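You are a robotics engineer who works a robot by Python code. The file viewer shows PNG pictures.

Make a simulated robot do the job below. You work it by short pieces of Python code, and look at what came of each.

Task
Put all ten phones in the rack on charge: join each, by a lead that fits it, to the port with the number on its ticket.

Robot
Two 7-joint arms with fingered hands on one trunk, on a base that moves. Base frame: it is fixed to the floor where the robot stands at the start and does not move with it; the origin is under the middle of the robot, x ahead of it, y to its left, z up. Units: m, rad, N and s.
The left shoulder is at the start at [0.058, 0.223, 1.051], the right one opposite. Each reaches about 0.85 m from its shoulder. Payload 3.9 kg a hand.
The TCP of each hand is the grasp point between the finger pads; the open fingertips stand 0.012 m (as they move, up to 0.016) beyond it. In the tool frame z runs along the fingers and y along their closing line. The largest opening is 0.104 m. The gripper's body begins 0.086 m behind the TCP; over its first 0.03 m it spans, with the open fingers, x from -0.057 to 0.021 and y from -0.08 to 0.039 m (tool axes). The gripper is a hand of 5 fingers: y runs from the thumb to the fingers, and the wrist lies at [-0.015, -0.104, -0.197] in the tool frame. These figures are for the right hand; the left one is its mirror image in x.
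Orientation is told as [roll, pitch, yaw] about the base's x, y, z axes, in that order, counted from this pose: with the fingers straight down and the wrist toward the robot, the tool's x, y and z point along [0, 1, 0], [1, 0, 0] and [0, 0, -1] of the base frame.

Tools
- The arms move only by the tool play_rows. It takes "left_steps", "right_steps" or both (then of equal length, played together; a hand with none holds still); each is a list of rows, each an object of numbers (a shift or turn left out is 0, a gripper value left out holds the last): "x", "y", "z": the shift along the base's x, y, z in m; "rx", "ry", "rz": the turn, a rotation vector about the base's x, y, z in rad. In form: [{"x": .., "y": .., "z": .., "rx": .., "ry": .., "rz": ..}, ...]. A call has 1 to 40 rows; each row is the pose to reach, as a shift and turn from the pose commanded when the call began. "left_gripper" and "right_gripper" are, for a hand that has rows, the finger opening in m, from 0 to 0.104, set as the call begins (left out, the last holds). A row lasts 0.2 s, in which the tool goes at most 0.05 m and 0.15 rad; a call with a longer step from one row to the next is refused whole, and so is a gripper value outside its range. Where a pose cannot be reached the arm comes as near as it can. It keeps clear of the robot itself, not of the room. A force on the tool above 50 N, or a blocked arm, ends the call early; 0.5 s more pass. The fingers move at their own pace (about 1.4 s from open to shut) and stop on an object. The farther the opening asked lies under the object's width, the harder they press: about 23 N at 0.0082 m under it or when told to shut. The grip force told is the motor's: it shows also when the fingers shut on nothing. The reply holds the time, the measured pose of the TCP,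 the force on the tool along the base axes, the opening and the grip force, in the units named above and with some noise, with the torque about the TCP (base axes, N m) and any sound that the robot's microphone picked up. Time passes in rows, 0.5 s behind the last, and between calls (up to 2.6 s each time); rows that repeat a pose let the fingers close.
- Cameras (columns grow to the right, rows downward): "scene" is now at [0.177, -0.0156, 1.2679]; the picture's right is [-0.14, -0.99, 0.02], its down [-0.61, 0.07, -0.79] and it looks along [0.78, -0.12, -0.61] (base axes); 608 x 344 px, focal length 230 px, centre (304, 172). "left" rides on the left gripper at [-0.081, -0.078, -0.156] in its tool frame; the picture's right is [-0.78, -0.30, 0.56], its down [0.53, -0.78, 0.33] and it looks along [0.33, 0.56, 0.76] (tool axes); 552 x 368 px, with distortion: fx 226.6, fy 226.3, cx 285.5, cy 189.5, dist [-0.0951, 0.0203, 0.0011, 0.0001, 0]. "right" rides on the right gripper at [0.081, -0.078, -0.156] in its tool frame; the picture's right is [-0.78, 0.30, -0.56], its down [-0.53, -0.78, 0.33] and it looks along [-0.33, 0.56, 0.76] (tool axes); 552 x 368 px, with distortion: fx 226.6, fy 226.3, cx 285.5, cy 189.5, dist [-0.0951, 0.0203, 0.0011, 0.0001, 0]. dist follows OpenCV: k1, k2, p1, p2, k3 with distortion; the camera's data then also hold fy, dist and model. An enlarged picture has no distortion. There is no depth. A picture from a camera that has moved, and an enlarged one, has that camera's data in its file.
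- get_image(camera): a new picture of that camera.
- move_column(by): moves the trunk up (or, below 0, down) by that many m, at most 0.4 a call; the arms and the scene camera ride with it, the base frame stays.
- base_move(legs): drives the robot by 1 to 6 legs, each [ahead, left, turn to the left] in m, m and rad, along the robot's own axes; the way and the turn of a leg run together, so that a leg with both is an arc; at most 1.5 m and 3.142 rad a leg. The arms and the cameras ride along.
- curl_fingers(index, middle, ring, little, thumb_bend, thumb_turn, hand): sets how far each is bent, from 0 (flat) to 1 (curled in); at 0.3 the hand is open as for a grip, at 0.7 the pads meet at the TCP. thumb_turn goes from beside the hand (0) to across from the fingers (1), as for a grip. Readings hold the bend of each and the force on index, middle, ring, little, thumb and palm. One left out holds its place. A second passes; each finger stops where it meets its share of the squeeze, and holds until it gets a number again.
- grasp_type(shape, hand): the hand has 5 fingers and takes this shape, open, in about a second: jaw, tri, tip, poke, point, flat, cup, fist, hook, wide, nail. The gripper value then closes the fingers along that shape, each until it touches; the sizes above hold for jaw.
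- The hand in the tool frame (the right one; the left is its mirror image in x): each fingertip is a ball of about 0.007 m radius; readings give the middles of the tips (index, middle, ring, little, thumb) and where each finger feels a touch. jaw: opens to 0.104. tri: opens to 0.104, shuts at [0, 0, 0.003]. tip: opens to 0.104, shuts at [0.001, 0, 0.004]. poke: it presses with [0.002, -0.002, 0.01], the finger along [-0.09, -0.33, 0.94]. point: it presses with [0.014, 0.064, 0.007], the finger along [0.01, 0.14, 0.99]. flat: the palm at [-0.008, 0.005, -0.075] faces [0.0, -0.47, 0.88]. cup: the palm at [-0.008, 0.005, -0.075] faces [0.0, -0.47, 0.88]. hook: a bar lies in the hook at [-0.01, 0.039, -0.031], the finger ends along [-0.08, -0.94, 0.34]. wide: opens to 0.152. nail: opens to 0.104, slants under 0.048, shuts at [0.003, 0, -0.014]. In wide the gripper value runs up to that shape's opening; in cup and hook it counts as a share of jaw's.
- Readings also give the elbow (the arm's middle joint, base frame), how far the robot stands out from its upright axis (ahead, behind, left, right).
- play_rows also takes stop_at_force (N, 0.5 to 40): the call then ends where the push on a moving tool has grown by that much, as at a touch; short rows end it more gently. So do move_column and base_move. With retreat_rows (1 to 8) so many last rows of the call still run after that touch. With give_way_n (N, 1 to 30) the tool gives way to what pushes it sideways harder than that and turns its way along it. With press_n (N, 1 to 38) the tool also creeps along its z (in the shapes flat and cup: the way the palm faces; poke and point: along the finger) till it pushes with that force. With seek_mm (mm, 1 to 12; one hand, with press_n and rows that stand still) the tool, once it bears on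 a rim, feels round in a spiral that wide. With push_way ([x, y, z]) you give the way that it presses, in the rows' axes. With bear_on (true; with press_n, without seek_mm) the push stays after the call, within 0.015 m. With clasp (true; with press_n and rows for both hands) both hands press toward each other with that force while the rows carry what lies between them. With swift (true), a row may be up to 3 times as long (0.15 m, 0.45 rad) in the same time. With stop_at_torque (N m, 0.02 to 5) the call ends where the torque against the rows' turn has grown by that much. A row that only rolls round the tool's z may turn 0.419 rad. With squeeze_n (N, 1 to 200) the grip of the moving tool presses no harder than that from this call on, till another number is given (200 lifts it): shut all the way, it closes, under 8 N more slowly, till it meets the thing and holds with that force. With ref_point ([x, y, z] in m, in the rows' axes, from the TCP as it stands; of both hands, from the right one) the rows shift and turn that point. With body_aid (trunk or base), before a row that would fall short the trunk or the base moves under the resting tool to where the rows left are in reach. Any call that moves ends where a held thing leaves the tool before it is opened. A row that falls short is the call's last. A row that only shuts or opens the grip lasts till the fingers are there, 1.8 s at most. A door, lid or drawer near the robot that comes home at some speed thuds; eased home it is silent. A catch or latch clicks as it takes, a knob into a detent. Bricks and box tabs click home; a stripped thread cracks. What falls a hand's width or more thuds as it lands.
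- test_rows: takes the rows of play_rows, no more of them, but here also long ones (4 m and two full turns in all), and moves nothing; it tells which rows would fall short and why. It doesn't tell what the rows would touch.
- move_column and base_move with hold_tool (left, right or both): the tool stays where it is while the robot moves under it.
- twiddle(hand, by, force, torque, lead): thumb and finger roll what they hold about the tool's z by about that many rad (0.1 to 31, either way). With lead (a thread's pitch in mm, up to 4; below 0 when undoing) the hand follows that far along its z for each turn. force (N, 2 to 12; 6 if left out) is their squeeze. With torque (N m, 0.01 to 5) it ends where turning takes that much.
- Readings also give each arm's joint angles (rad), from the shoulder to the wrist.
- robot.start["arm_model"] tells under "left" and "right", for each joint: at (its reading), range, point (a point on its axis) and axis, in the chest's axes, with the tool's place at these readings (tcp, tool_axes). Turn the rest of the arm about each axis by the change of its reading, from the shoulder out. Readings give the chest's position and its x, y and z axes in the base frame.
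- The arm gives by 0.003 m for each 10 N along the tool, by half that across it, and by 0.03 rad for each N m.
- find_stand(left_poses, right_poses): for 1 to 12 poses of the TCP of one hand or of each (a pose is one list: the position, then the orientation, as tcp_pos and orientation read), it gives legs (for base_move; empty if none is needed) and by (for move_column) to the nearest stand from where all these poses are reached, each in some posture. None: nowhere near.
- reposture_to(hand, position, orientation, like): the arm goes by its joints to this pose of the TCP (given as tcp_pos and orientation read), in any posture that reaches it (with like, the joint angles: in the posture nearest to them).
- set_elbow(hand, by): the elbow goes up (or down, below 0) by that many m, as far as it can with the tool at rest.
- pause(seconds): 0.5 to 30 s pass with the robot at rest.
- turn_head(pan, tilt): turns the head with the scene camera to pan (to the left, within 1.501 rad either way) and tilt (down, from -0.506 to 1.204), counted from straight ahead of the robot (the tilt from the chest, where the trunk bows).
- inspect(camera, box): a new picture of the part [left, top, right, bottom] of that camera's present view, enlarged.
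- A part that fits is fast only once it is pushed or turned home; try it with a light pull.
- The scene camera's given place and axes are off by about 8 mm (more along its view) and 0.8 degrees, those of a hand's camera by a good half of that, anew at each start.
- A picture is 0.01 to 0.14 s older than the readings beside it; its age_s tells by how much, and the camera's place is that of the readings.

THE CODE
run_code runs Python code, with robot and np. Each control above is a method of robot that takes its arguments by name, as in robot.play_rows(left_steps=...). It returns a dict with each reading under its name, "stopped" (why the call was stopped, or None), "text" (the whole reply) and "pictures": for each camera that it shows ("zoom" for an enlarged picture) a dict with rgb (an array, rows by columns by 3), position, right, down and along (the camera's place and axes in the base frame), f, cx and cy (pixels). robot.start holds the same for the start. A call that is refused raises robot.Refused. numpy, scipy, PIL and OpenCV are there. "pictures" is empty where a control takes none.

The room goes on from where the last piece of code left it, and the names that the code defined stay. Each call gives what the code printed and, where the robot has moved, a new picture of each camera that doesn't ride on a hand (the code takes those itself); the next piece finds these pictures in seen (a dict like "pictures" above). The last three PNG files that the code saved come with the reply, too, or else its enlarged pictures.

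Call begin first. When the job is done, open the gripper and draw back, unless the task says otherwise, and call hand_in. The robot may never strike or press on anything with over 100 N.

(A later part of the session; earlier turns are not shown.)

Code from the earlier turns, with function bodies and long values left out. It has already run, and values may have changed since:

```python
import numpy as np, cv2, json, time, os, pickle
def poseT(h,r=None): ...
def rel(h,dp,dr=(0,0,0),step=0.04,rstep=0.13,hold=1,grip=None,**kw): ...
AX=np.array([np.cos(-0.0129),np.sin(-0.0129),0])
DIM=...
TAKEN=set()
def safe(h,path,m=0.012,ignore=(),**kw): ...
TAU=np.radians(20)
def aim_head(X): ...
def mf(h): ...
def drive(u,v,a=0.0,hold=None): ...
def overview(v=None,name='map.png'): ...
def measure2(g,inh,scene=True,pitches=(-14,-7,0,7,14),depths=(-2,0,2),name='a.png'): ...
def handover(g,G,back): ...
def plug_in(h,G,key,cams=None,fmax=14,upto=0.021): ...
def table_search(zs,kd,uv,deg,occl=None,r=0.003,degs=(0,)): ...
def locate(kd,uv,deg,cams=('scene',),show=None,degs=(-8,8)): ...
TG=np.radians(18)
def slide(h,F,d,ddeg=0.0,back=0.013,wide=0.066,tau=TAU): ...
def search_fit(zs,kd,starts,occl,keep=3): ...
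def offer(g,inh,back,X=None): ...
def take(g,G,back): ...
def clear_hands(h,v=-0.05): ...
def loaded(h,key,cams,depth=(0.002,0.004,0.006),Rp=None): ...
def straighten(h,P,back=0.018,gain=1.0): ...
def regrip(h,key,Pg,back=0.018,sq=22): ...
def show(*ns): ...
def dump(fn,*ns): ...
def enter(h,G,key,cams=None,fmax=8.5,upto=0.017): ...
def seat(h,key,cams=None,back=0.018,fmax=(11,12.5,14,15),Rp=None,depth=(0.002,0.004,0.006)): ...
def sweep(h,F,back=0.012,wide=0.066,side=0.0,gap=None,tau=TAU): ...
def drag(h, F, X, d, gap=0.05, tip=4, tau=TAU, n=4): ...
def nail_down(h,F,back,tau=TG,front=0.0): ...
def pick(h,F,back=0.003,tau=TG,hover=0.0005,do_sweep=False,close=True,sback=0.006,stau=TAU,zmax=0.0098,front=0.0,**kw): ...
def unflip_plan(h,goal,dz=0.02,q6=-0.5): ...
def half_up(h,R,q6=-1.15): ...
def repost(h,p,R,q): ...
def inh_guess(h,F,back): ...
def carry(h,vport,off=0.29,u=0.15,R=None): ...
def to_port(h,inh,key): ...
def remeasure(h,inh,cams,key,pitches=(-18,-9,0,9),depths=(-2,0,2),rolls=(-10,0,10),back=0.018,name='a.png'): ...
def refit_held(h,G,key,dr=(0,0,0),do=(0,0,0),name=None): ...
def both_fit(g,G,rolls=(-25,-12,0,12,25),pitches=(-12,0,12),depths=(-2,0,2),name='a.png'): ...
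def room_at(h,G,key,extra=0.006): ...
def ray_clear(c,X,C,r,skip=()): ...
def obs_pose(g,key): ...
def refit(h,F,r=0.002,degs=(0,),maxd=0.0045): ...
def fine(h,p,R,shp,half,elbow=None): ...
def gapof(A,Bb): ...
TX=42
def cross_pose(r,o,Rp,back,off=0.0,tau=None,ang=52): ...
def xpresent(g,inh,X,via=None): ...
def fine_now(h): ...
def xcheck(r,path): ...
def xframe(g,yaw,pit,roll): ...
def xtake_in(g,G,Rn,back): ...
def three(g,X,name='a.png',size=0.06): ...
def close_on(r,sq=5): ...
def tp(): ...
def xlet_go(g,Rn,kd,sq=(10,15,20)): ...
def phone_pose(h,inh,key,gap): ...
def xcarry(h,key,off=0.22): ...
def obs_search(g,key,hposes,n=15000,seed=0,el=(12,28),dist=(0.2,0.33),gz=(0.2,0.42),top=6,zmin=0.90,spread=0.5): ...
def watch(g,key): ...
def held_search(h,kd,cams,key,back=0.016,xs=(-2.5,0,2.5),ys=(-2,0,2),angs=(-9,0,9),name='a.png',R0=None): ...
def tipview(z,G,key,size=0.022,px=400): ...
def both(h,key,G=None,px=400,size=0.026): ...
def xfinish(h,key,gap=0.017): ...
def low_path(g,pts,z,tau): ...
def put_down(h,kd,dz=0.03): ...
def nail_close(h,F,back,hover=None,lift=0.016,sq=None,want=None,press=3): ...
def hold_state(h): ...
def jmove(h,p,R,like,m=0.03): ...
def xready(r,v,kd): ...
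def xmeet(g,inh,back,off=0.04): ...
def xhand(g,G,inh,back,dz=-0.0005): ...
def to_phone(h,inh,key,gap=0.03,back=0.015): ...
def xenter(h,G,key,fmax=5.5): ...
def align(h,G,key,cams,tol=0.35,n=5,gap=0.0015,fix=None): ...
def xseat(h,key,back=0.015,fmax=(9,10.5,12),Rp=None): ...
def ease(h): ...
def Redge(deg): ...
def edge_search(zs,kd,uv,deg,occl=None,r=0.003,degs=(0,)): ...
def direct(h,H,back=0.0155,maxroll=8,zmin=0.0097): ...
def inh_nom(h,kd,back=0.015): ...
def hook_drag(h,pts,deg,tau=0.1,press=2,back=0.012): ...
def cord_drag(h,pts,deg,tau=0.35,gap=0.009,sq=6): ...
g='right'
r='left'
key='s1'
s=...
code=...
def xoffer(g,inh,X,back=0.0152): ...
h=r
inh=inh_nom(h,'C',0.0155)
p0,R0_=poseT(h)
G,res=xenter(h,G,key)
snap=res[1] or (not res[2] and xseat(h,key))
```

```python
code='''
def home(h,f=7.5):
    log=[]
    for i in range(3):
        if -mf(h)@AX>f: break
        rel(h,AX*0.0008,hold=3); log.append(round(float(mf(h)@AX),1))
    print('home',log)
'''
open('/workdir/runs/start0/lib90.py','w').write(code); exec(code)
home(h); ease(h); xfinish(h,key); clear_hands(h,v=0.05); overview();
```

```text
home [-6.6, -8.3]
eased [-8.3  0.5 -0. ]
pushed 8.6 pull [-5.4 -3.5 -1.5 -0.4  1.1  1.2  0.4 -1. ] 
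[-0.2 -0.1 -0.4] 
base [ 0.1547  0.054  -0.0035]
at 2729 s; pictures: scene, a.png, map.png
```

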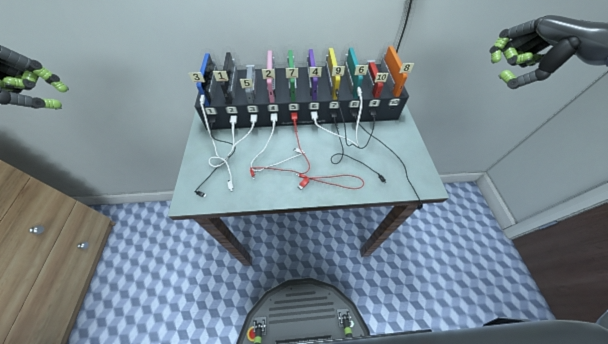

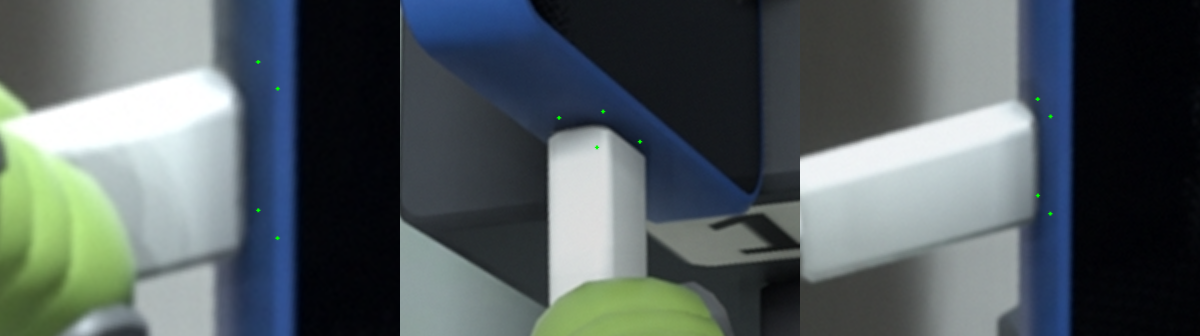

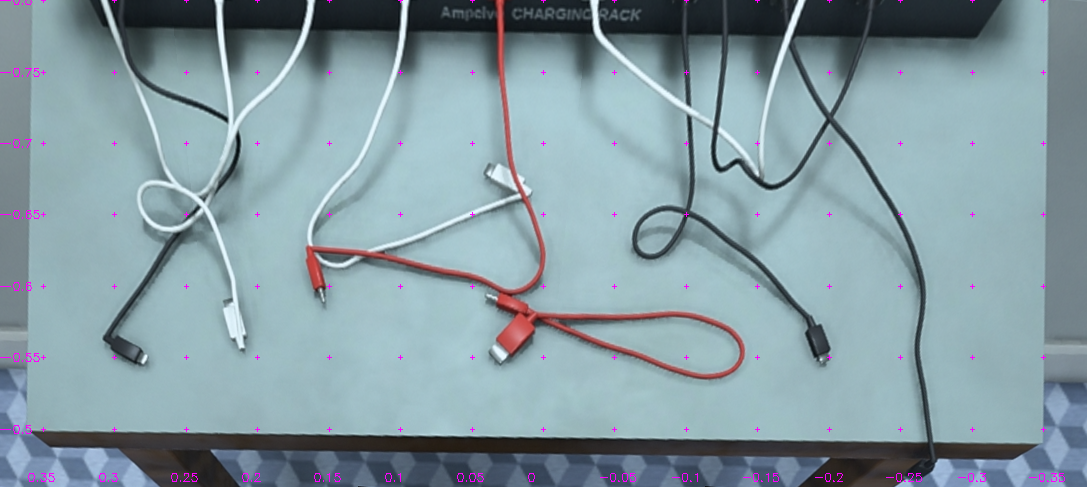

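```python
s=open('/workdir/runs/start0/lib75.py').read().replace("if f<-0.9: break","if f<-2.0: break").replace("n0>=3","n0>=2").replace("for i in range(6)","for i in range(7)"); open('/workdir/runs/start0/lib75.py','w').write(s); exec(s)
g='left'; r='right'; key='s3'; drive(0.15,0.15); aim_head([0.6,0.15,0.8]); tau=np.radians(-4)
F=locate('B',(0.597,0.155),-168,show='a.png')
F,inh=pick(g,F,back=0.004,tau=tau,hover=None)
```

```text
base [0.1475 0.1474 0.0055] 
B [0.6006 0.1569 0.785 ] -164.7 [(69, 77)]
refit -166.4 [(56, 75)] moved [-0.4 -0.6 -0. ] 
line up [-2.9 -1.1  0. ] [(44, 61)] -163.4
nails down, tips z 3.8 5.5 [[-0.0068, 0.013, -0.007], None, None, None, None]
closed 0.0061 [6.0, 3.3] [[-4.3, 6.9, -11.1], [-2.6, -5.1, -16.0]] [ 0.1 -0.6  2.7]
lifted 7 0.0044 [5.4, 5.3] [[-3.5, 2.7, -13.0], [-1.5, -5.2, -13.5]] [[-4.1, 8.1, -14.0], [-2.6, -11.2, -15.9]]
at 2749 s; pictures: scene, a.png, p.png
```

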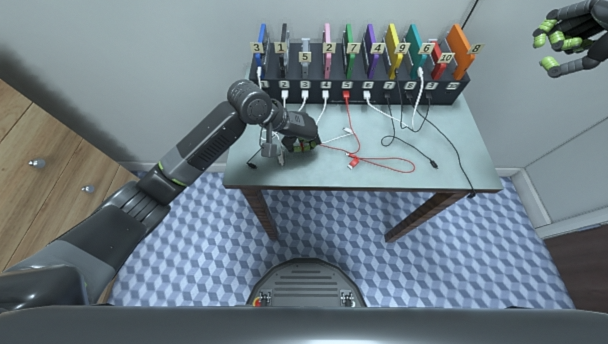

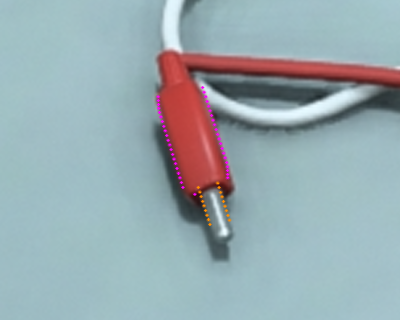

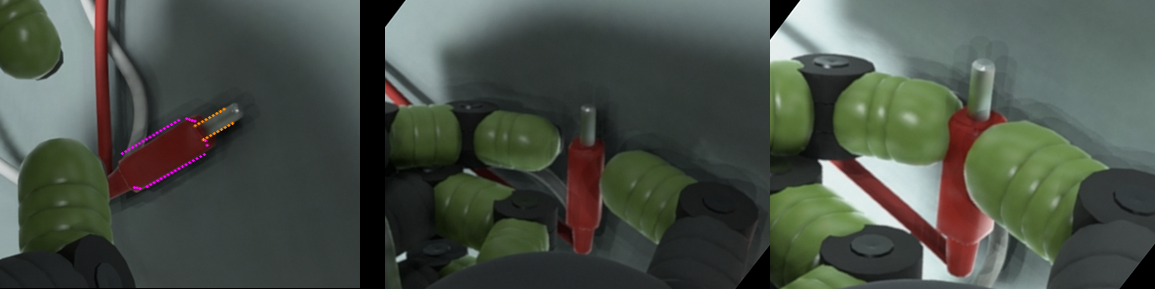

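```python
G=xoffer(g,inh,[0.645,0.145,0.935])
```

```text
left gap 0.0039 [5.7, 5.6] [[-2.7, 1.8, -12.2], [-2.9, -6.3, -16.1]] [[-4.0, 6.5, -14.0], [-2.6, -11.9, -15.2]]
hands [(0.0612, 14, 10), (0.0235, 14, 9)] [0.525, 1.112, -0.665, 2.218, 0.991, -0.545, 3.005]
  fix left [-0.  -0.  -0.1 -1.2 -0.1 -0.3] n 5 worst 0.06
  fix right [-0.2 -1.2 -0.2 -0.2 -0.2 -0.4] n 5 worst 0.05
plug shift [-0.  -1.5  2.8] [ 1.6  5.1 -3.2] [(23, 25), (19, 22), (13, 13)] giver pinch [-4.4  1.3  3.2]
left gap 0.0036 [5.7, 5.9] [[-3.0, 2.3, -13.2], [-3.0, -5.9, -14.9]] [[-4.0, 6.5, -14.0], [-1.1, -11.5, -15.0]]
at 2770 s; pictures: scene, a.png
```

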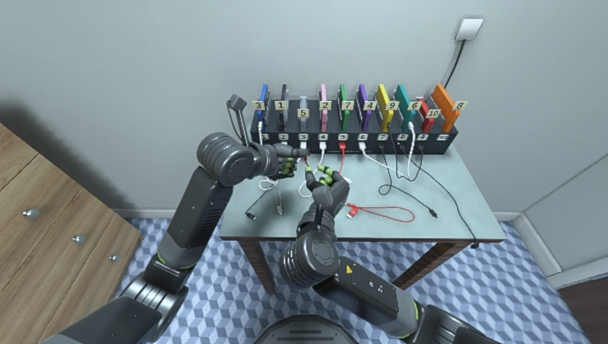

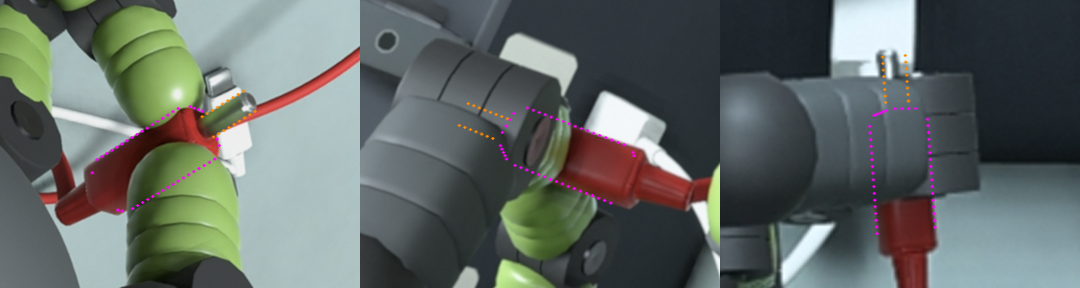

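```python
inh2=xhand(g,G,inh,0.0165); h=r; inh=inh_nom(h,'B',0.0155)
G=to_phone(h,inh,key,back=0.0155)
```

```text
hands [(0.0155, 11, 9), (0.003, 9, 9)]
in place [-0.1 -0.7 -0. ] [5.9, 5.9] [None, None, None, None, [-0.0009, -0.0224, 0.0053]] 
receiver closed 0.0023 [4.9, 5.5] [-0.2  0.3 -0.1] contact-centre [[0.5, -4.0, 0.5], [0.0, 5.9, -0.9]] giver [5.6, 6.6] 
held 0.0013 [20.5, 20.4] contact-centre [[0.0, -5.3, 0.0], [-0.4, 5.0, -0.6]] [[0.8, 9.1, 4.1], [1.0, -8.5, 3.3]] 
base [0.1495 0.2704 0.0025] 
base [ 0.1493  0.3654 -0.0005] 
[0.691, 0.192, -0.562, 1.785, -0.463, -1.932, 2.049] [ 0.3 -0.4  0.2]
right gap 0.0011 [19.9, 19.8] [[1.3, 3.7, 4.3], [1.2, -4.6, 3.2]] [[0.8, 6.6, 3.5], [2.3, -8.3, 3.3]]
search [(43, 49), (50, 50)] pinch in plug [-17.1  -0.2  -0.6]
  tip-socket mm (in,left,up) [-26.31  -0.12   1.34] rot deg (roll,pitch,yaw) [-0.  -2.7  2. ]
at 2802 s; pictures: scene, b.png, a.png
```

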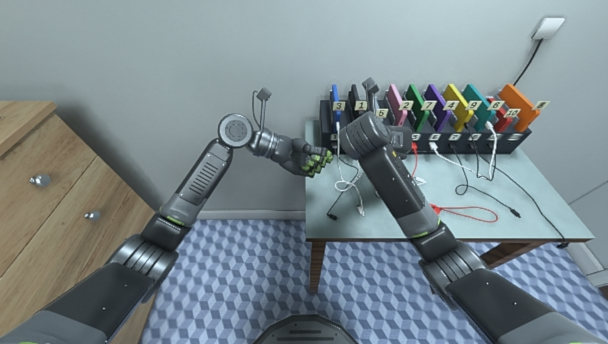

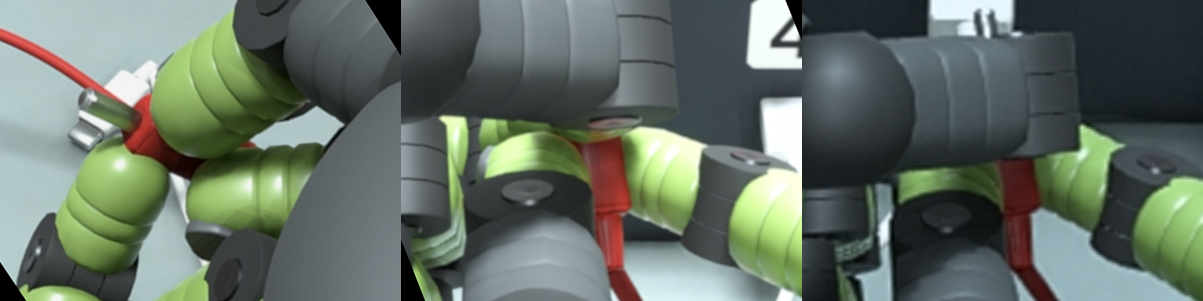

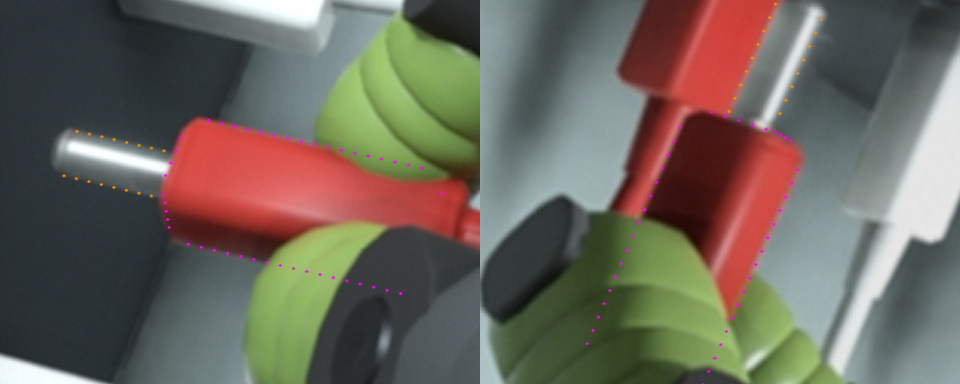

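```python
G,res=xenter(h,G,key); snap=res[1] or (not res[2] and xseat(h,key,back=0.017,Rp=G['R'])); print(snap)
```

```text
seated room {'rack': (0.016, 0), 'phones': (0.003, 0), 'tickets': (0.011, 0)} q [ 0.81  0.13 -0.54  1.56 -0.44 -1.88  2.05] 0.0
  fix right [ 0.3  0.3  0.7  0.9  0.7 -0.1] n 5 worst 0.05
  fix left [ 0.  -0.5 -0.7 -1.1 -0.1 -0.8] n 5 worst 0.09
plug shift [ 0.   0.2 -0.1] [-0.1  0.1 -0.4] [(46, 50), (46, 49)] pinch in plug [-17.1  -0.5  -0.5]
  tip-socket mm (in,left,up) [-8.5   0.94  0.39] rot deg (roll,pitch,yaw) [0.  0.2 0.3]
  align [-3.33 -0.82  0.04] [ 0.  -0.1 -0. ] [(44, 47), (47, 49)]
  align [-2.35  0.13 -0.21] [ 0. -0. -0.] [(43, 47), (46, 48)]
push  0.5:[-0.6, -0.6, 0.1]  1.5:[-1.2, -0.1, 0.4]  2.5:[-1.5, -0.5, 0.2]  3.5:[-2.4, -0.8, -0.1]  4.5:[-3.0, -0.9, -0.5]  5.5:[-4.4, -0.9, -0.3]  6.5:[-5.0, -0.2, 0.0]  7.5:[-7.1, -0.8, -0.1]
  fix right [ 0.6 -0.2 -0.8  0.3 -0.1 -0.2] n 4 worst 0.02
  fix left [ 0.  -0.7 -0.7 -0.9  0.1 -0.7] n 4 worst 0.05
  tip-socket mm (in,left,up) [ 5.18  0.44 -0.19] rot deg (roll,pitch,yaw) [0.  1.9 1.9]
  fit [(31, 33), (31, 33)]
push  1.0:[-6.9, -0.9, 0.1]  2.0:[-8.5, -0.9, 0.2]  3.0:[-6.0, -0.8, 0.0] heard: snap
True
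at 2818 s; pictures: scene, a.png, b.png
```

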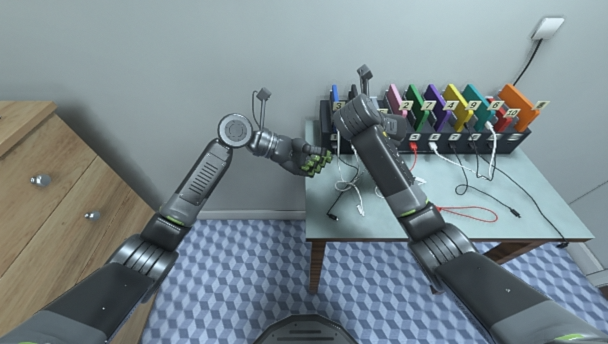

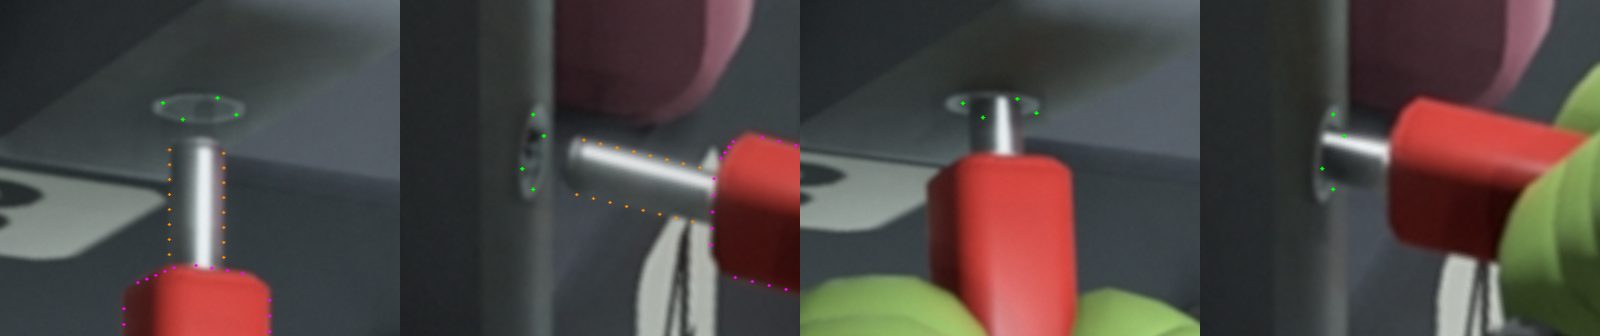

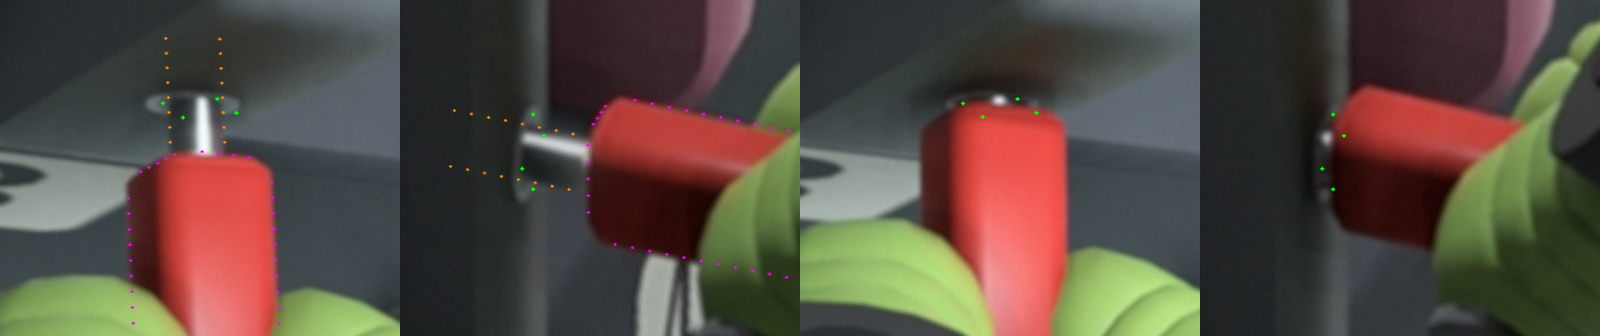

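```python
home(h); ease(h); xfinish(h,key); clear_hands(h,v=0.05); overview();
```

```text
home [-5.7, -6.9, -7.2]
eased [-7.2 -0.3 -0.1]
pushed 9.7 pull [-3.8 -2.4 -1.3  0.4  1.2  0.7 -0.5 -1.5 -2.6] 
[ 0.4  0.1 -0.4] 
base [ 0.1501  0.0518 -0.0045]
at 2849 s; pictures: scene, a.png, map.png
```

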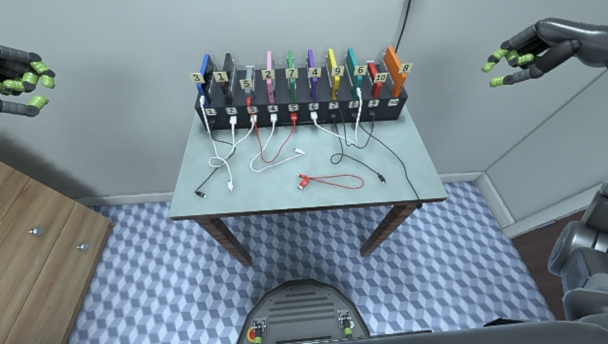

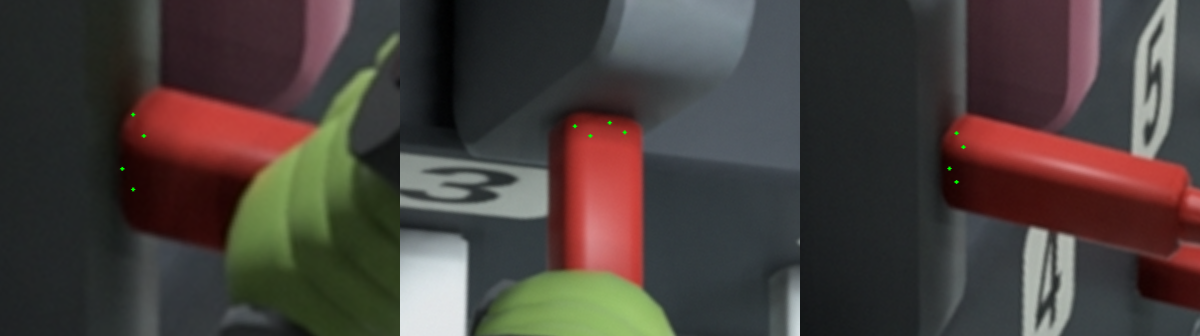

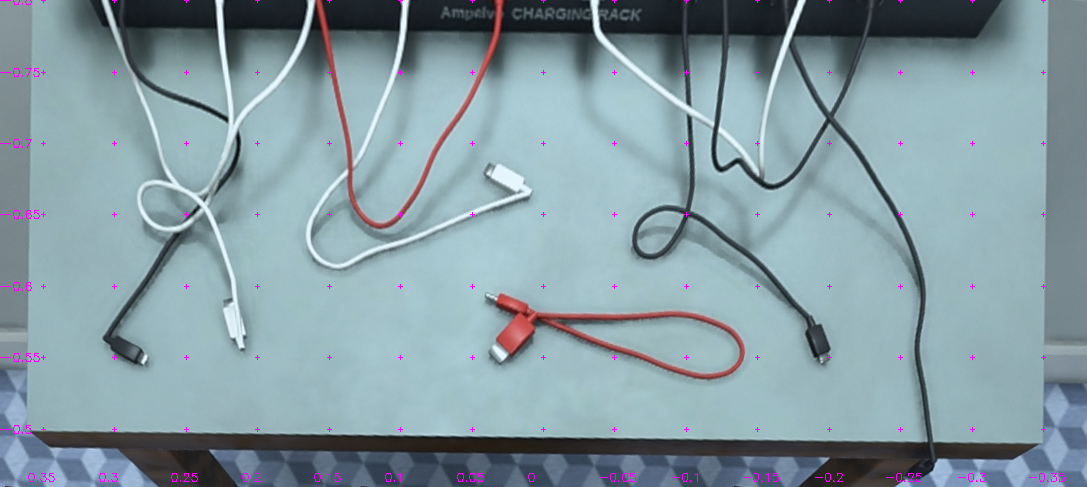

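```python
import inspect as _ins, os
names=['locate','pick','xoffer','xhand','to_phone','xenter','xseat','home','ease','xfinish','clear_hands','overview','topmap','drive','aim_head','inh_nom','low_path','put_down','sweep','hook_drag','cord_drag','park','brief','goto']
out=[]
for n in names:
    try:
        out.append(_ins.getsource(globals()[n]))
    except Exception as e:
        out.append(f'# {n}: {e}\n')
open('/workdir/runs/start0/dump.txt','w').write('\n'.join(out))
print(os.getcwd(), len('\n'.join(out)))
overview()
```

```text
/workdir/runs/start0 895
at 2850 s; pictures: scene, map.png
```

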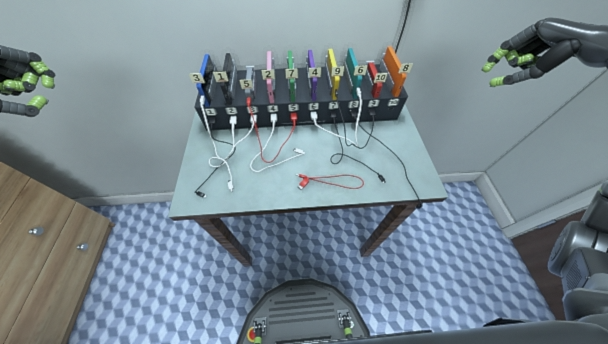

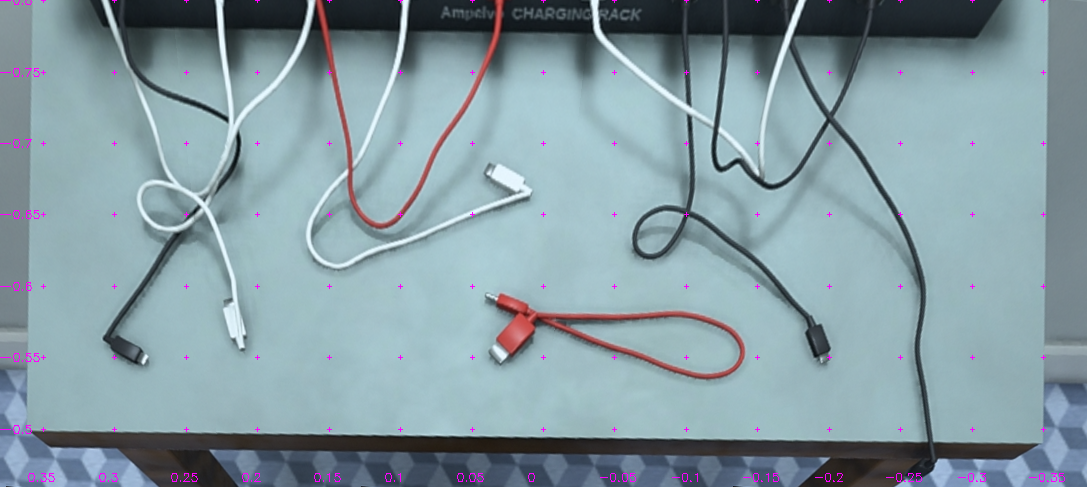

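```python
import re, glob, ast
files=sorted(glob.glob('/workdir/runs/start0/lib*.py'), key=lambda p:int(re.findall(r'lib(\d+)',p)[0]))
SRC={}
for f in files:
    s=open(f).read()
    try: t=ast.parse(s)
    except Exception as e:
        print('bad',f); continue
    for n in t.body:
        if isinstance(n,ast.FunctionDef):
            SRC[n.name]=(os.path.basename(f), ast.get_source_segment(s,n))
print(len(SRC)); print(' '.join(f'{k}' for k in SRC))
def dump(names,fn='dump.txt'):
    txt='\n'.join(f'# {SRC[n][0]}\n{SRC[n][1]}' if n in SRC else f'# {n} missing' for n in names)
    open('/workdir/runs/start0/'+fn,'w').write(txt); print(fn,len(txt))
dump(['locate','pick','xoffer','xhand','to_phone'],'d1.txt')
dump(['xenter','xseat','home','ease','xfinish','clear_hands','overview','topmap','drive','aim_head','inh_nom','park','brief'],'d2.txt')
dump(['low_path','put_down','sweep','hook_drag','cord_drag','goto','safe','rel','hs','hold_state','handmap','look','view','both','sideview','stand_for'],'d3.txt')
```

```text
219
rpy2R R2rpy unit rv save camR ray proj tri onplane onz fk_chest upd rd chest pose fk T B poseT camT forceT row brief play mkrows rel delta goto test pose6 shot baseT montage rectify kind cal templ peak find_socket zoom_at visible strip collect blank chestT fkT ik RT_rpy camaxes fakecam Rgrip dirv fit_cal notes mirR settle view grid topmap jpath follow jgoto base_to tcp_for pinch chat rbox cyl parts samples bil prep fit_plug overlay Rflat ypr on_table pin tips upright look hs seg_dist finger_occl hand_pose measure locate touch_down Rsock plug_now move_for target errs fix_view apply_fix fix_cam step_to spheres boxd clear path_clear safe margin ik_best stand_table oth sg Robs parkpose park shape turn_path over go_over refit sweep nail_down nail_close observe standoff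 drive aim_head multi_fit mf push sideview swing unload true_pose seated regrip_look regrip_push finish hframe Rside handmap present recv_pose both_occl fixed_pose measure2 dr_goto meet take let_go upframe align retreat overview _log _ik qguess best_stand stand_for pick score search_fit handover carry to_port plug_in clear_hands offer table_search slide loaded straighten regrip enter seat drag put_down half_up repost inh_guess remeasure refit_held both_fit room_at ray_clear obs_search obs_pose watch phone_pose to_phone fine gapof cross_pose xpresent fine_now xcheck xmeet xframe xtake_in three close_on xlet_go xcarry held_search tipview both xfinish low_path hook_drag xready hold_state jmove xhand xenter xseat ease Redge edge_search direct inh_nom cord_drag xoffer home
d1.txt 2353
d2.txt 4910
d3.txt 5817
at 2850 s; pictures: none, as the robot has not moved
```

View /workdir/runs/start0/d1.txt

```text
     1	# lib41.py
     2	def locate(kd,uv,deg,cams=('scene',),show=None,degs=(-8,8)):
     3	    F=table_search([zoom_at(c,view(c),[uv[0],uv[1],ZT+0.004],6) for c in cams],kd,uv,deg,degs=degs); print(kd,F['o'],F['deg'],F['inl'])
     4	    if show: montage([overlay(z,F,0.07,px=400) for z in F['zs']],len(cams),show)
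     5	    return F
     6	# lib50.py
     7	def pick(h,F,back=0.003,tau=TG,hover=0.0005,do_sweep=False,close=True,sback=0.006,stau=TAU,zmax=0.0098,front=0.0,**kw):
     8	    ims=[]
     9	    if do_sweep:
    10	        shape(h,'tip',DIM[F['kd']][1]+0.005); go_over(h,F,sback,0.055,stau); F=refit(h,F); sweep(h,F,back=sback,tau=stau,**kw); shape(h,'nail',DIM[F['kd']][1]+0.006); go_over(h,F,back,0.05,tau); F=refit(h,F,degs=(-6,6))
    11	    else: shape(h,'nail',DIM[F['kd']][1]+0.006); go_over(h,F,back,0.05,tau); F=refit(h,F)
    12	    ims.append(overlay(F['zs'][0],F,0.08,px=360)); F=nail_down(h,F,back,tau,front); ims.append(look(h,F['o'],0.09,px=384,up=dirv(F['deg']))[0]); inh=None
    13	    try:
    14	        if close and F['tipz']<zmax:
    15	            inh=nail_close(h,F,back,hover); ims.append(look(h,pinch(h),0.06,px=384,up=dirv(F['deg']))[0])
    16	    finally: montage(ims,3,'p.png')
    17	    return F,inh
    18	# lib89.py
    19	def xoffer(g,inh,X,back=0.0152):
    20	    aim_head(X); xpresent(g,inh,X); hold_state(g); xmeet(g,inh,back); G=measure2(g,inh,pitches=(-12,0,12),depths=(-2,0,2)); hold_state(g); return G
    21	# lib82.py
    22	def xhand(g,G,inh,back,dz=-0.0005):
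    23	    r=oth(g); Rn=DR[g][1]@inh['R']; w=Rot.from_matrix(Rn.T@G['R']).as_rotvec(); Rn=Rn@rv([0.3*w[0],min(0,w[1])*0.7+max(0,w[1])*0.2,0.7*w[2]])
    24	    inh2,short=xtake_in(g,dict(G,o=G['o']+Rn[:,2]*dz),Rn,back)
    25	    if short>0.002: three(g,G['o']-G['R'][:,0]*0.012); raise Unsafe('hands meet early')
    26	    off=close_on(r); three(g,G['o']-G['R'][:,0]*0.012,'b.png')
    27	    if None in off or min(rd()[r+'_finger forces'][0],rd()[r+'_finger forces'][4])<2 or max(np.hypot(o[0],o[2]) for o in off)>3.8 or rd()[r+'_finger_gap']>0.006: raise Unsafe('doubtful hold')
    28	    xlet_go(g,Rn,G['kd']); return inh2
    29	# lib82.py
    30	def to_phone(h,inh,key,gap=0.03,back=0.015):
    31	    g=oth(h); p,R=parkpose(g); safe(g,[(p+[0,sg(g)*0.12,0.04],R)],m=0.005,hold=0)
    32	    xcarry(h,key); p,R=phone_pose(h,inh,key,gap)
    33	    safe(h,[(p+[-0.03,0,0.008],R),(p,R)],step=0.015,rstep=0.09,hold=2,m=0.004); print(rd()[h+'_joint angles'],mf(h).round(1)); hold_state(h)
    34	    watch(g,key); return held_search(h,inh['kd'],[h,g],key,back=back)
```

View /workdir/runs/start0/d2.txt

```text
     1	# lib83.py
     2	def xenter(h,G,key,fmax=5.5):
     3	    g=oth(h); d=room_at(h,G,key)
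     4	    if min([v[0] for k,v in d.items() if k!='phones']+[1])<0.003: raise Unsafe('no room')
     5	    step_to(h,G,key,0.008,rot=1.0); G=measure(h,G['inh'],[h,g],key,sig=SG,name=None)
     6	    G=align(h,G,key,[h,g],tol=0.22,gap=0.002); ims=[tipview(z,G,key,0.026) for z in G['zs']]; e,w=G['err']
     7	    if max(abs(e[1]),abs(e[2]))>0.5 or score(G)<0.35*sum(n for i,n in G['inl']): montage(ims,2,'a.png'); raise Unsafe('not aligned')
     8	    step_to(h,G,key,0.0005,rot=0.0,hold=1); res=push(h,-0.0005,0.012,fmax,step=0.001)
     9	    montage(ims+both(h,key),4,'a.png'); return G,res
    10	# lib84.py
    11	def xseat(h,key,back=0.015,fmax=(9,10.5,12),Rp=None):
    12	    g=oth(h); snap=False; ims=[]
    13	    for i,fm in enumerate(fmax):
    14	        P=loaded(h,key,[h,g],depth=(0.001,0.0025,0.004),Rp=Rp); e,w=P['err']; ims+=both(h,key,P)
    15	        if e[0]<0.8: print('not entered'); break
    16	        if i and max(abs(w[1]),abs(w[2]))>2.0: straighten(h,P,back,0.7)
    17	        if 'snap' in notes(): snap=True; break
    18	        tot,snap,st=push(h,0,0.006,fm,step=0.001)
    19	        if snap or st: break
    20	    montage(ims[-2:]+both(h,key),4,'b.png'); return snap
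    21	# lib90.py
    22	def home(h,f=7.5):
    23	    log=[]
    24	    for i in range(3):
    25	        if -mf(h)@AX>f: break
    26	        rel(h,AX*0.0008,hold=3); log.append(round(float(mf(h)@AX),1))
    27	    print('home',log)
    28	# lib84.py
    29	def ease(h):
    30	    for i in range(3):
    31	        f=mf(h); f=f-AX*(f@AX)
    32	        if np.linalg.norm(f)<0.9: break
    33	        rel(h,np.clip(f,-3,3)*0.0006,step=0.001,hold=3)
    34	    print('eased',mf(h).round(1))
    35	# lib75.py
    36	def xfinish(h,key,gap=0.017):
    37	    rel(h,AX*0.001,hold=3); f0=-mf(h)@AX; rel(h,-AX*max(0,f0-2.5)*0.0005,step=0.002,hold=3); log=[]; n0=0; tot=0
    38	    for i in range(10):
    39	        f=mf(h)@AX; log.append(round(f,1)); n0+=f>0.1
    40	        if f>1.2 or n0>=2: break
    41	        rel(h,-AX*0.0007,hold=3)
    42	    im=both(h,key)[1]
    43	    for i in range(7):
    44	        rel(h,AX*0.0008,hold=3); f=mf(h)@AX; log.append(round(f,1))
    45	        if f<-2.0: break
    46	    print('pushed',round(f0,1),'pull',np.array(log),notes()); play(h,[{}]*4,grip=gap); TAKEN.add(key)
    47	    rel(h,-AX*0.018+UP*0.04,step=0.012); print(mf(h).round(1),notes()); montage([im]+both(h,key,size=0.04),3,'a.png')
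    48	# lib44.py
    49	def clear_hands(h,v=-0.05):
    50	    g=oth(h); retreat(g); park(h,0.15,0.04); p,R=parkpose(g); safe(g,[(p+[0,0,0.03],R)],ignore=('room',)); drive(0.15,v); park('right',0.22,0.06); park('left',0.22,0.06)
    51	# lib35.py
    52	def overview(v=None,name='map.png'):
    53	    aim_head([0.66,baseT()[1]*0.3 if v is None else v,0.8]); return topmap(name,res=0.0007,c=(0.63,0),h=0.34)
    54	# lib8.py
    55	def topmap(name='map.png',c=(0.64,0),w=0.76,h=0.36,res=0.0006,cam='scene',mag=2.5,z=None):
    56	    c=np.array([c[0],c[1],ZT+0.004 if z is None else z]); full=view(cam); out=rectify(full,c,[0,-1,0],[-1,0,0],w,h,res)
    57	    n=max(1,int(round(w/0.26)))
    58	    for i in range(n):
    59	        v=c[1]+w/2-(i+0.5)*w/n
    60	        cs=np.array([[c[0]+a*h/2,v+b*w/n/2,c[2]] for a in(-1,1) for b in(-1,1)]); uv=proj(full,cs); W,H=SIZE[cam]
    61	        lo=np.clip(uv.min(0),0,[W-30,H-30]);hi=np.clip(uv.max(0),lo+20,[W,H])
    62	        zz=cal(shot(cam,[lo[0],lo[1],hi[0],hi[1]])); im=rectify(zz,c,[0,-1,0],[-1,0,0],w,h,res)
    63	        m=cv2.erode((im.sum(2)>0).astype(np.uint8),np.ones((7,7),np.uint8))>0; out[m]=im[m]
    64	    out=grid(out,c,res)
    65	    if name: save(out,name)
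    66	    return out
    67	# lib32.py
    68	def drive(u,v,a=0.0,hold=None):
    69	    for h,i in(('left',2),('right',3)):
    70	        for k in range(3):
    71	            if h!=hold and sg(h)*v+rd()['stands out'][i]>1.03 and T(rd()[h+'_elbow'])[2]>0.9: upd(robot.set_elbow(hand=h,by=-0.09))
    72	    so=rd()['stands out']
    73	    if (hold!='left' and v+so[2]>1.05) or (hold!='right' and v-so[3]<-1.05): raise Unsafe(f'stands out {so}')
    74	    base_to(u,v,a,**({'hold_tool':hold} if hold else {})); DR.update(left=None,right=None); print('base',baseT(),notes())
    75	# lib21.py
    76	def aim_head(X):
    77	    c,C=chestT(); d=C.T@(np.array(X)-(c+C@[0.13,0,0.24])); upd(robot.turn_head(pan=float(np.clip(np.arctan2(d[1],d[0]),-1.4,1.4)),tilt=float(np.clip(np.arctan2(-d[2],np.hypot(d[0],d[1])),-0.5,1.2))))
    78	# lib86.py
    79	def inh_nom(h,kd,back=0.015):
    80	    Rl=Rgrip(h,AX,UP,np.radians(TX)).T@np.array([AX,UP,np.cross(AX,UP)]).T; return dict(o=PINS['tip']*MIR[h]+Rl[:,0]*back,R=Rl,kd=kd)
    81	# lib35.py
    82	def park(h,dv=0.0,dz=0.0):
    83	    p,R=poseT(h); path=[]
    84	    if p[0]>0.69 or p[2]<0.9: p=np.array([min(p[0],0.69),p[1],max(p[2],0.91)]); path.append((p,R))
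    85	    pp,Rp=parkpose(h); pp=pp+[0,sg(h)*dv,dz]
    86	    if Rot.from_matrix(Rp@R.T).magnitude()>2.2: path.append(((p+pp)/2,Rgrip(h,dirv(-sg(h)*90+np.degrees(baseT()[2])),UP,0.2)))
    87	    safe(h,path+[(pp,Rp)],m=0.0)
    88	# lib3.py
    89	def brief(r=None,hs=('left','right')):
    90	    r=r or rd()
    91	    for h in hs:
    92	        p,R=poseT(h,r)
    93	        print(h,'p',p,'rpy',R2rpy(R).round(3),'F',forceT(h,r).round(1),'gap',r[h+'_finger_gap'],'grip',r[h+'_grip_force'],'q',r[h+'_joint angles'])
    94	    if r.get('stopped'): print('STOPPED:',r['stopped'])
```

View /workdir/runs/start0/d3.txt

```text
     1	# lib76.py
     2	def low_path(g,pts,z,tau):
     3	    out=[]
     4	    for u,v,a in pts: R=Rgrip(g,dirv(a),UP,tau); out.append((tcp_for(g,[u,v,ZT+z],R),R))
     5	    return out
     6	# lib77.py
     7	def put_down(h,kd,dz=0.03):
     8	    touch_down(h,dz,1.5); rel(h,UP*0.003,hold=0,step=0.004); play(h,[{}]*5,grip=DIM[kd][1]+0.008,squeeze_n=5); rel(h,UP*0.03,step=0.012)
     9	# lib48.py
    10	def sweep(h,F,back=0.012,wide=0.066,side=0.0,gap=None,tau=TAU):
    11	    shape(h,'tip',gap or DIM[F['kd']][1]+0.005); go_over(h,F,back,0.05,tau); goto(h,*over(h,F,back,0.02,tau,side=side),hold=1)
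    12	    touch_down(h,0.018); a,b=tips(h); z=(a[2]+b[2])/2-ZT; print('sweep at tips z %.1f %.1f'%((a[2]-ZT)*1000,(b[2]-ZT)*1000))
    13	    if z<0.0105: rel(h,[0,0,0.001],hold=0); play(h,[{}]*6,grip=wide)
    14	    else:
    15	        g0=rd()[h+'_finger_gap']
    16	        for w in(g0+0.012,g0+0.026):
    17	            play(h,[{}]*4,grip=w); print(' drag',mf(h).round(1))
    18	            if mf(h)[2]<1: touch_down(h,0.01,1.5)
    19	        rel(h,[0,0,0.0005],hold=0); play(h,[{}]*4,grip=wide)
    20	    rel(h,[0,0,0.045],step=0.02)
    21	# lib87.py
    22	def hook_drag(h,pts,deg,tau=0.1,press=2,back=0.012):
    23	    shape(h,'tip',0.0); R=Rgrip(h,dirv(deg),UP,tau); p=tcp_for(h,np.r_[pts[0],ZT+0.022],R)
    24	    safe(h,turn_path(h,p+UP*0.07,deg,tau)+[(p,R)],hold=2,m=0.004); touch_down(h,0.02); a,b=tips(h); print('down at',pinch(h).round(3),'tips z %.1f %.1f'%((a[2]-ZT)*1000,(b[2]-ZT)*1000))
    25	    last=np.array(pts[0]); log=[]
    26	    for q in pts[1:]:
    27	        d=np.array(q)-last; n=int(np.ceil(np.linalg.norm(d)/0.025)); last=np.array(q)
    28	        for i in range(n):
    29	            r=rel(h,np.r_[d/n,0],step=0.006,hold=2,press_n=press,push_way=[0,0,-1]); f=mf(h); log.append(f.round(1).tolist())
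    30	            if r['stopped'] or np.linalg.norm(f[:2])>5: break
    31	        else: continue
    32	        break
    33	    print(pinch(h).round(3),log,notes()); rel(h,np.r_[-unit(np.array(pts[-1])-pts[-2])*back,0.003],step=0.006,hold=0); rel(h,UP*0.08,step=0.02,hold=0)
    34	# lib88.py
    35	def cord_drag(h,pts,deg,tau=0.35,gap=0.009,sq=6):
    36	    shape(h,'tip',gap); R=Rgrip(h,dirv(deg),UP,tau); p=tcp_for(h,np.r_[pts[0],ZT+0.022],R)
    37	    safe(h,turn_path(h,p+[-0.02,0,0.07],deg,tau)+[(p,R)],hold=2,m=0.004); touch_down(h,0.02); a,b=tips(h); print('down at',pinch(h).round(3),'tips z %.1f %.1f'%((a[2]-ZT)*1000,(b[2]-ZT)*1000))
    38	    ims=[look(h,pinch(h),0.08,px=400,up=dirv(deg))[0]]
    39	    rel(h,UP*0.0004,hold=0); play(h,[{}]*6,grip=0.0,squeeze_n=sq); hold_state(h); ims.append(look(h,pinch(h),0.08,px=400,up=dirv(deg))[0])
    40	    last=np.array(pts[0]); log=[]; dz=0
    41	    for q in pts[1:]:
    42	        d=np.array(q)-last; n=int(np.ceil(np.linalg.norm(d)/0.015)); last=np.array(q)
    43	        for i in range(n):
    44	            r=rel(h,np.r_[d/n,dz],step=0.006,hold=2); f=mf(h); dz=0.0003*np.clip(f[2]-1.2,-1.5,3); log.append(f.round(1).tolist())
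    45	            if r['stopped'] or np.linalg.norm(f[:2])>3.5: break
    46	        else: continue
    47	        break
    48	    print(pinch(h).round(3),log,notes()); ims.append(look(h,pinch(h),0.12,px=400,up=dirv(deg))[0]); play(h,[{}]*4,grip=0.014); rel(h,UP*0.08,step=0.02,hold=0); montage(ims,3,'p.png')
    49	# lib7.py
    50	def goto(h,p,R=None,quiet=False,**kw):
    51	    dp,dr=delta(h,p,R); r=rel(h,dp,dr,**kw); e,er=delta(h,p,R); n=notes()
    52	    if not quiet and (np.linalg.norm(e)>0.003 or np.linalg.norm(er)>0.02 or n): print('goto',h,'err',(e*1000).round(1),er.round(3),n)
    53	    return r
    54	# lib19.py
    55	def safe(h,path,m=0.012,ignore=(),**kw):
    56	    w,e,q=path_clear(h,path); bad={k:(round(v[0],3),v[1]) for k,v in w.items() if v[0]<(m if k!='other' else max(m,0.02)) and k not in ignore}
    57	    if bad: raise Unsafe(f'{h} too near: {bad}')
    58	    if e>0.004: raise Unsafe(f'{h} out of reach {e:.3f} q {q.round(2)}')
    59	    r=follow(h,path,**kw); ep,er=delta(h,path[-1][0],path[-1][1])
    60	    if r.get('stopped') or np.linalg.norm(ep)>0.006 or np.linalg.norm(er)>0.04: raise Unsafe(f'{h} did not arrive: {ep} {er} {notes()} q {rd()[h+"_joint angles"]}')
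    61	    return r
    62	# lib3.py
    63	def rel(h,dp,dr=(0,0,0),step=0.04,rstep=0.13,hold=1,grip=None,**kw):
    64	    return play(h,mkrows(dp,dr,step,rstep,hold),grip,**kw)
    65	# lib12.py
    66	def hs(h):
    67	    r=rd(); a,b=tips(h); print(h,'pinch',pinch(h),'tips z %.1f %.1f'%((a[2]-ZT)*1000,(b[2]-ZT)*1000),'F',forceT(h).round(1),'meanF',T(r[h+'_mean force']).round(2) if h+'_mean force' in r else None,'gap',r[h+'_finger_gap'],'grip',r[h+'_grip_force'],'ff',r[h+'_finger forces'],notes())
    68	# lib79.py
    69	def hold_state(h):
    70	    print(h,'gap',rd()[h+'_finger_gap'],rd()[h+'_finger forces'][0::4],[None if c is None else (np.array(c)*1000).round(1).tolist() for c in (rd().get(h+'_touch') or [None]*5)[0::4]],(np.array(rd()[h+'_fingertips'][0::4])*1000).round(1).tolist())
    71	# lib28.py
    72	def handmap(h,c,name='a.png',w=0.2,hh=0.14,res=0.0004,mag=2):
    73	    full=view(h); c=np.array([c[0],c[1],ZT+0.006]); z=zoom_at(h,full,c,mag); im=grid(rectify(z,c,[0,-1,0],[-1,0,0],w,hh,res),c,res,0.02)
    74	    if name: save(im,name)
    75	    return im
    76	# lib12.py
    77	def look(c,X,size=0.08,px=500,up=UP,full=None):
    78	    full=full or view(c); dist=np.linalg.norm(np.array(X)-full['position']); cs=unit(np.array(X)-full['position'])@full['along']
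    79	    mag=float(np.clip(SIZE[c][1]/(size*1.1/dist*full['f']/cs**1.3),1,6)); z=zoom_at(c,full,X,mag); return upright(z,X,size,px,up),z
    80	# lib8.py
    81	def view(c,name=None): return cal(shot(c,name=name))
    82	# lib74.py
    83	def both(h,key,G=None,px=400,size=0.026):
    84	    ims=[]
    85	    for c in(h,oth(h)):
    86	        full=view(c)
    87	        with contextlib.redirect_stdout(io.StringIO()): x=fix_cam(c,full,SOCK[key],skip=(key,),n=4)
    88	        ims.append(tipview(apply_fix(zoom_at(c,full,SOCK[key]-AX*0.006,6),x),G,key,size,px))
    89	    return ims
    90	# lib25.py
    91	def sideview(c,key,size=0.04,px=400): return upright(zoom_at(c,view(c),SOCK[key]-AX*0.006,6),SOCK[key]-AX*0.008,size,px)
    92	# lib36.py
    93	def stand_for(h,poses,**kw):
    94	    st,m=best_stand(h,poses,**kw); print('stand',st,'margin',m)
    95	    if np.abs(st-baseT()).max()>0.004: drive(*st)
```

```python
dump(['xpresent','xmeet','xframe','xtake_in','close_on','xlet_go','xcarry','held_search','phone_pose','cross_pose','nail_down','nail_close','go_over','over','refit','turn_path','shape','Rgrip','parkpose','retreat','watch','room_at','touch_down','push'],'d1.txt')
print(DIM, TAKEN, TG, TAU, TX)
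drive(0.15,-0.02); aim_head([0.68,0.03,0.79]); F=locate('C',(0.678,0.035),62,show='a.png')
```

```text
d1.txt 10355
{'A': [0.0233, 0.0158, 0.008, 0.001, 0.009, 0.012, 0.0045], 'C': [0.021, 0.0112, 0.0065, 0.001, 0.0067, 0.0083, 0.0025], 'M': [0.02, 0.0105, 0.0063, 0.001, 0.0055, 0.0068, 0.0018], 'B': [0.02, 0.008, 0.007, 0.0012, 0.009, 0.0035, 0.0035]} {'p5', 'p1', 'p4', 's1', 'p6', 's8', 'p2', 'p3', 'p7', 's3', 'p9', 'p8', 's7'} 0.3141592653589793 0.3490658503988659 42
base [ 0.1509 -0.0162 -0.0045] 
C [0.6795 0.0341 0.7848] 60.5 [(61, 86)]
at 2853 s; pictures: scene, a.png
```

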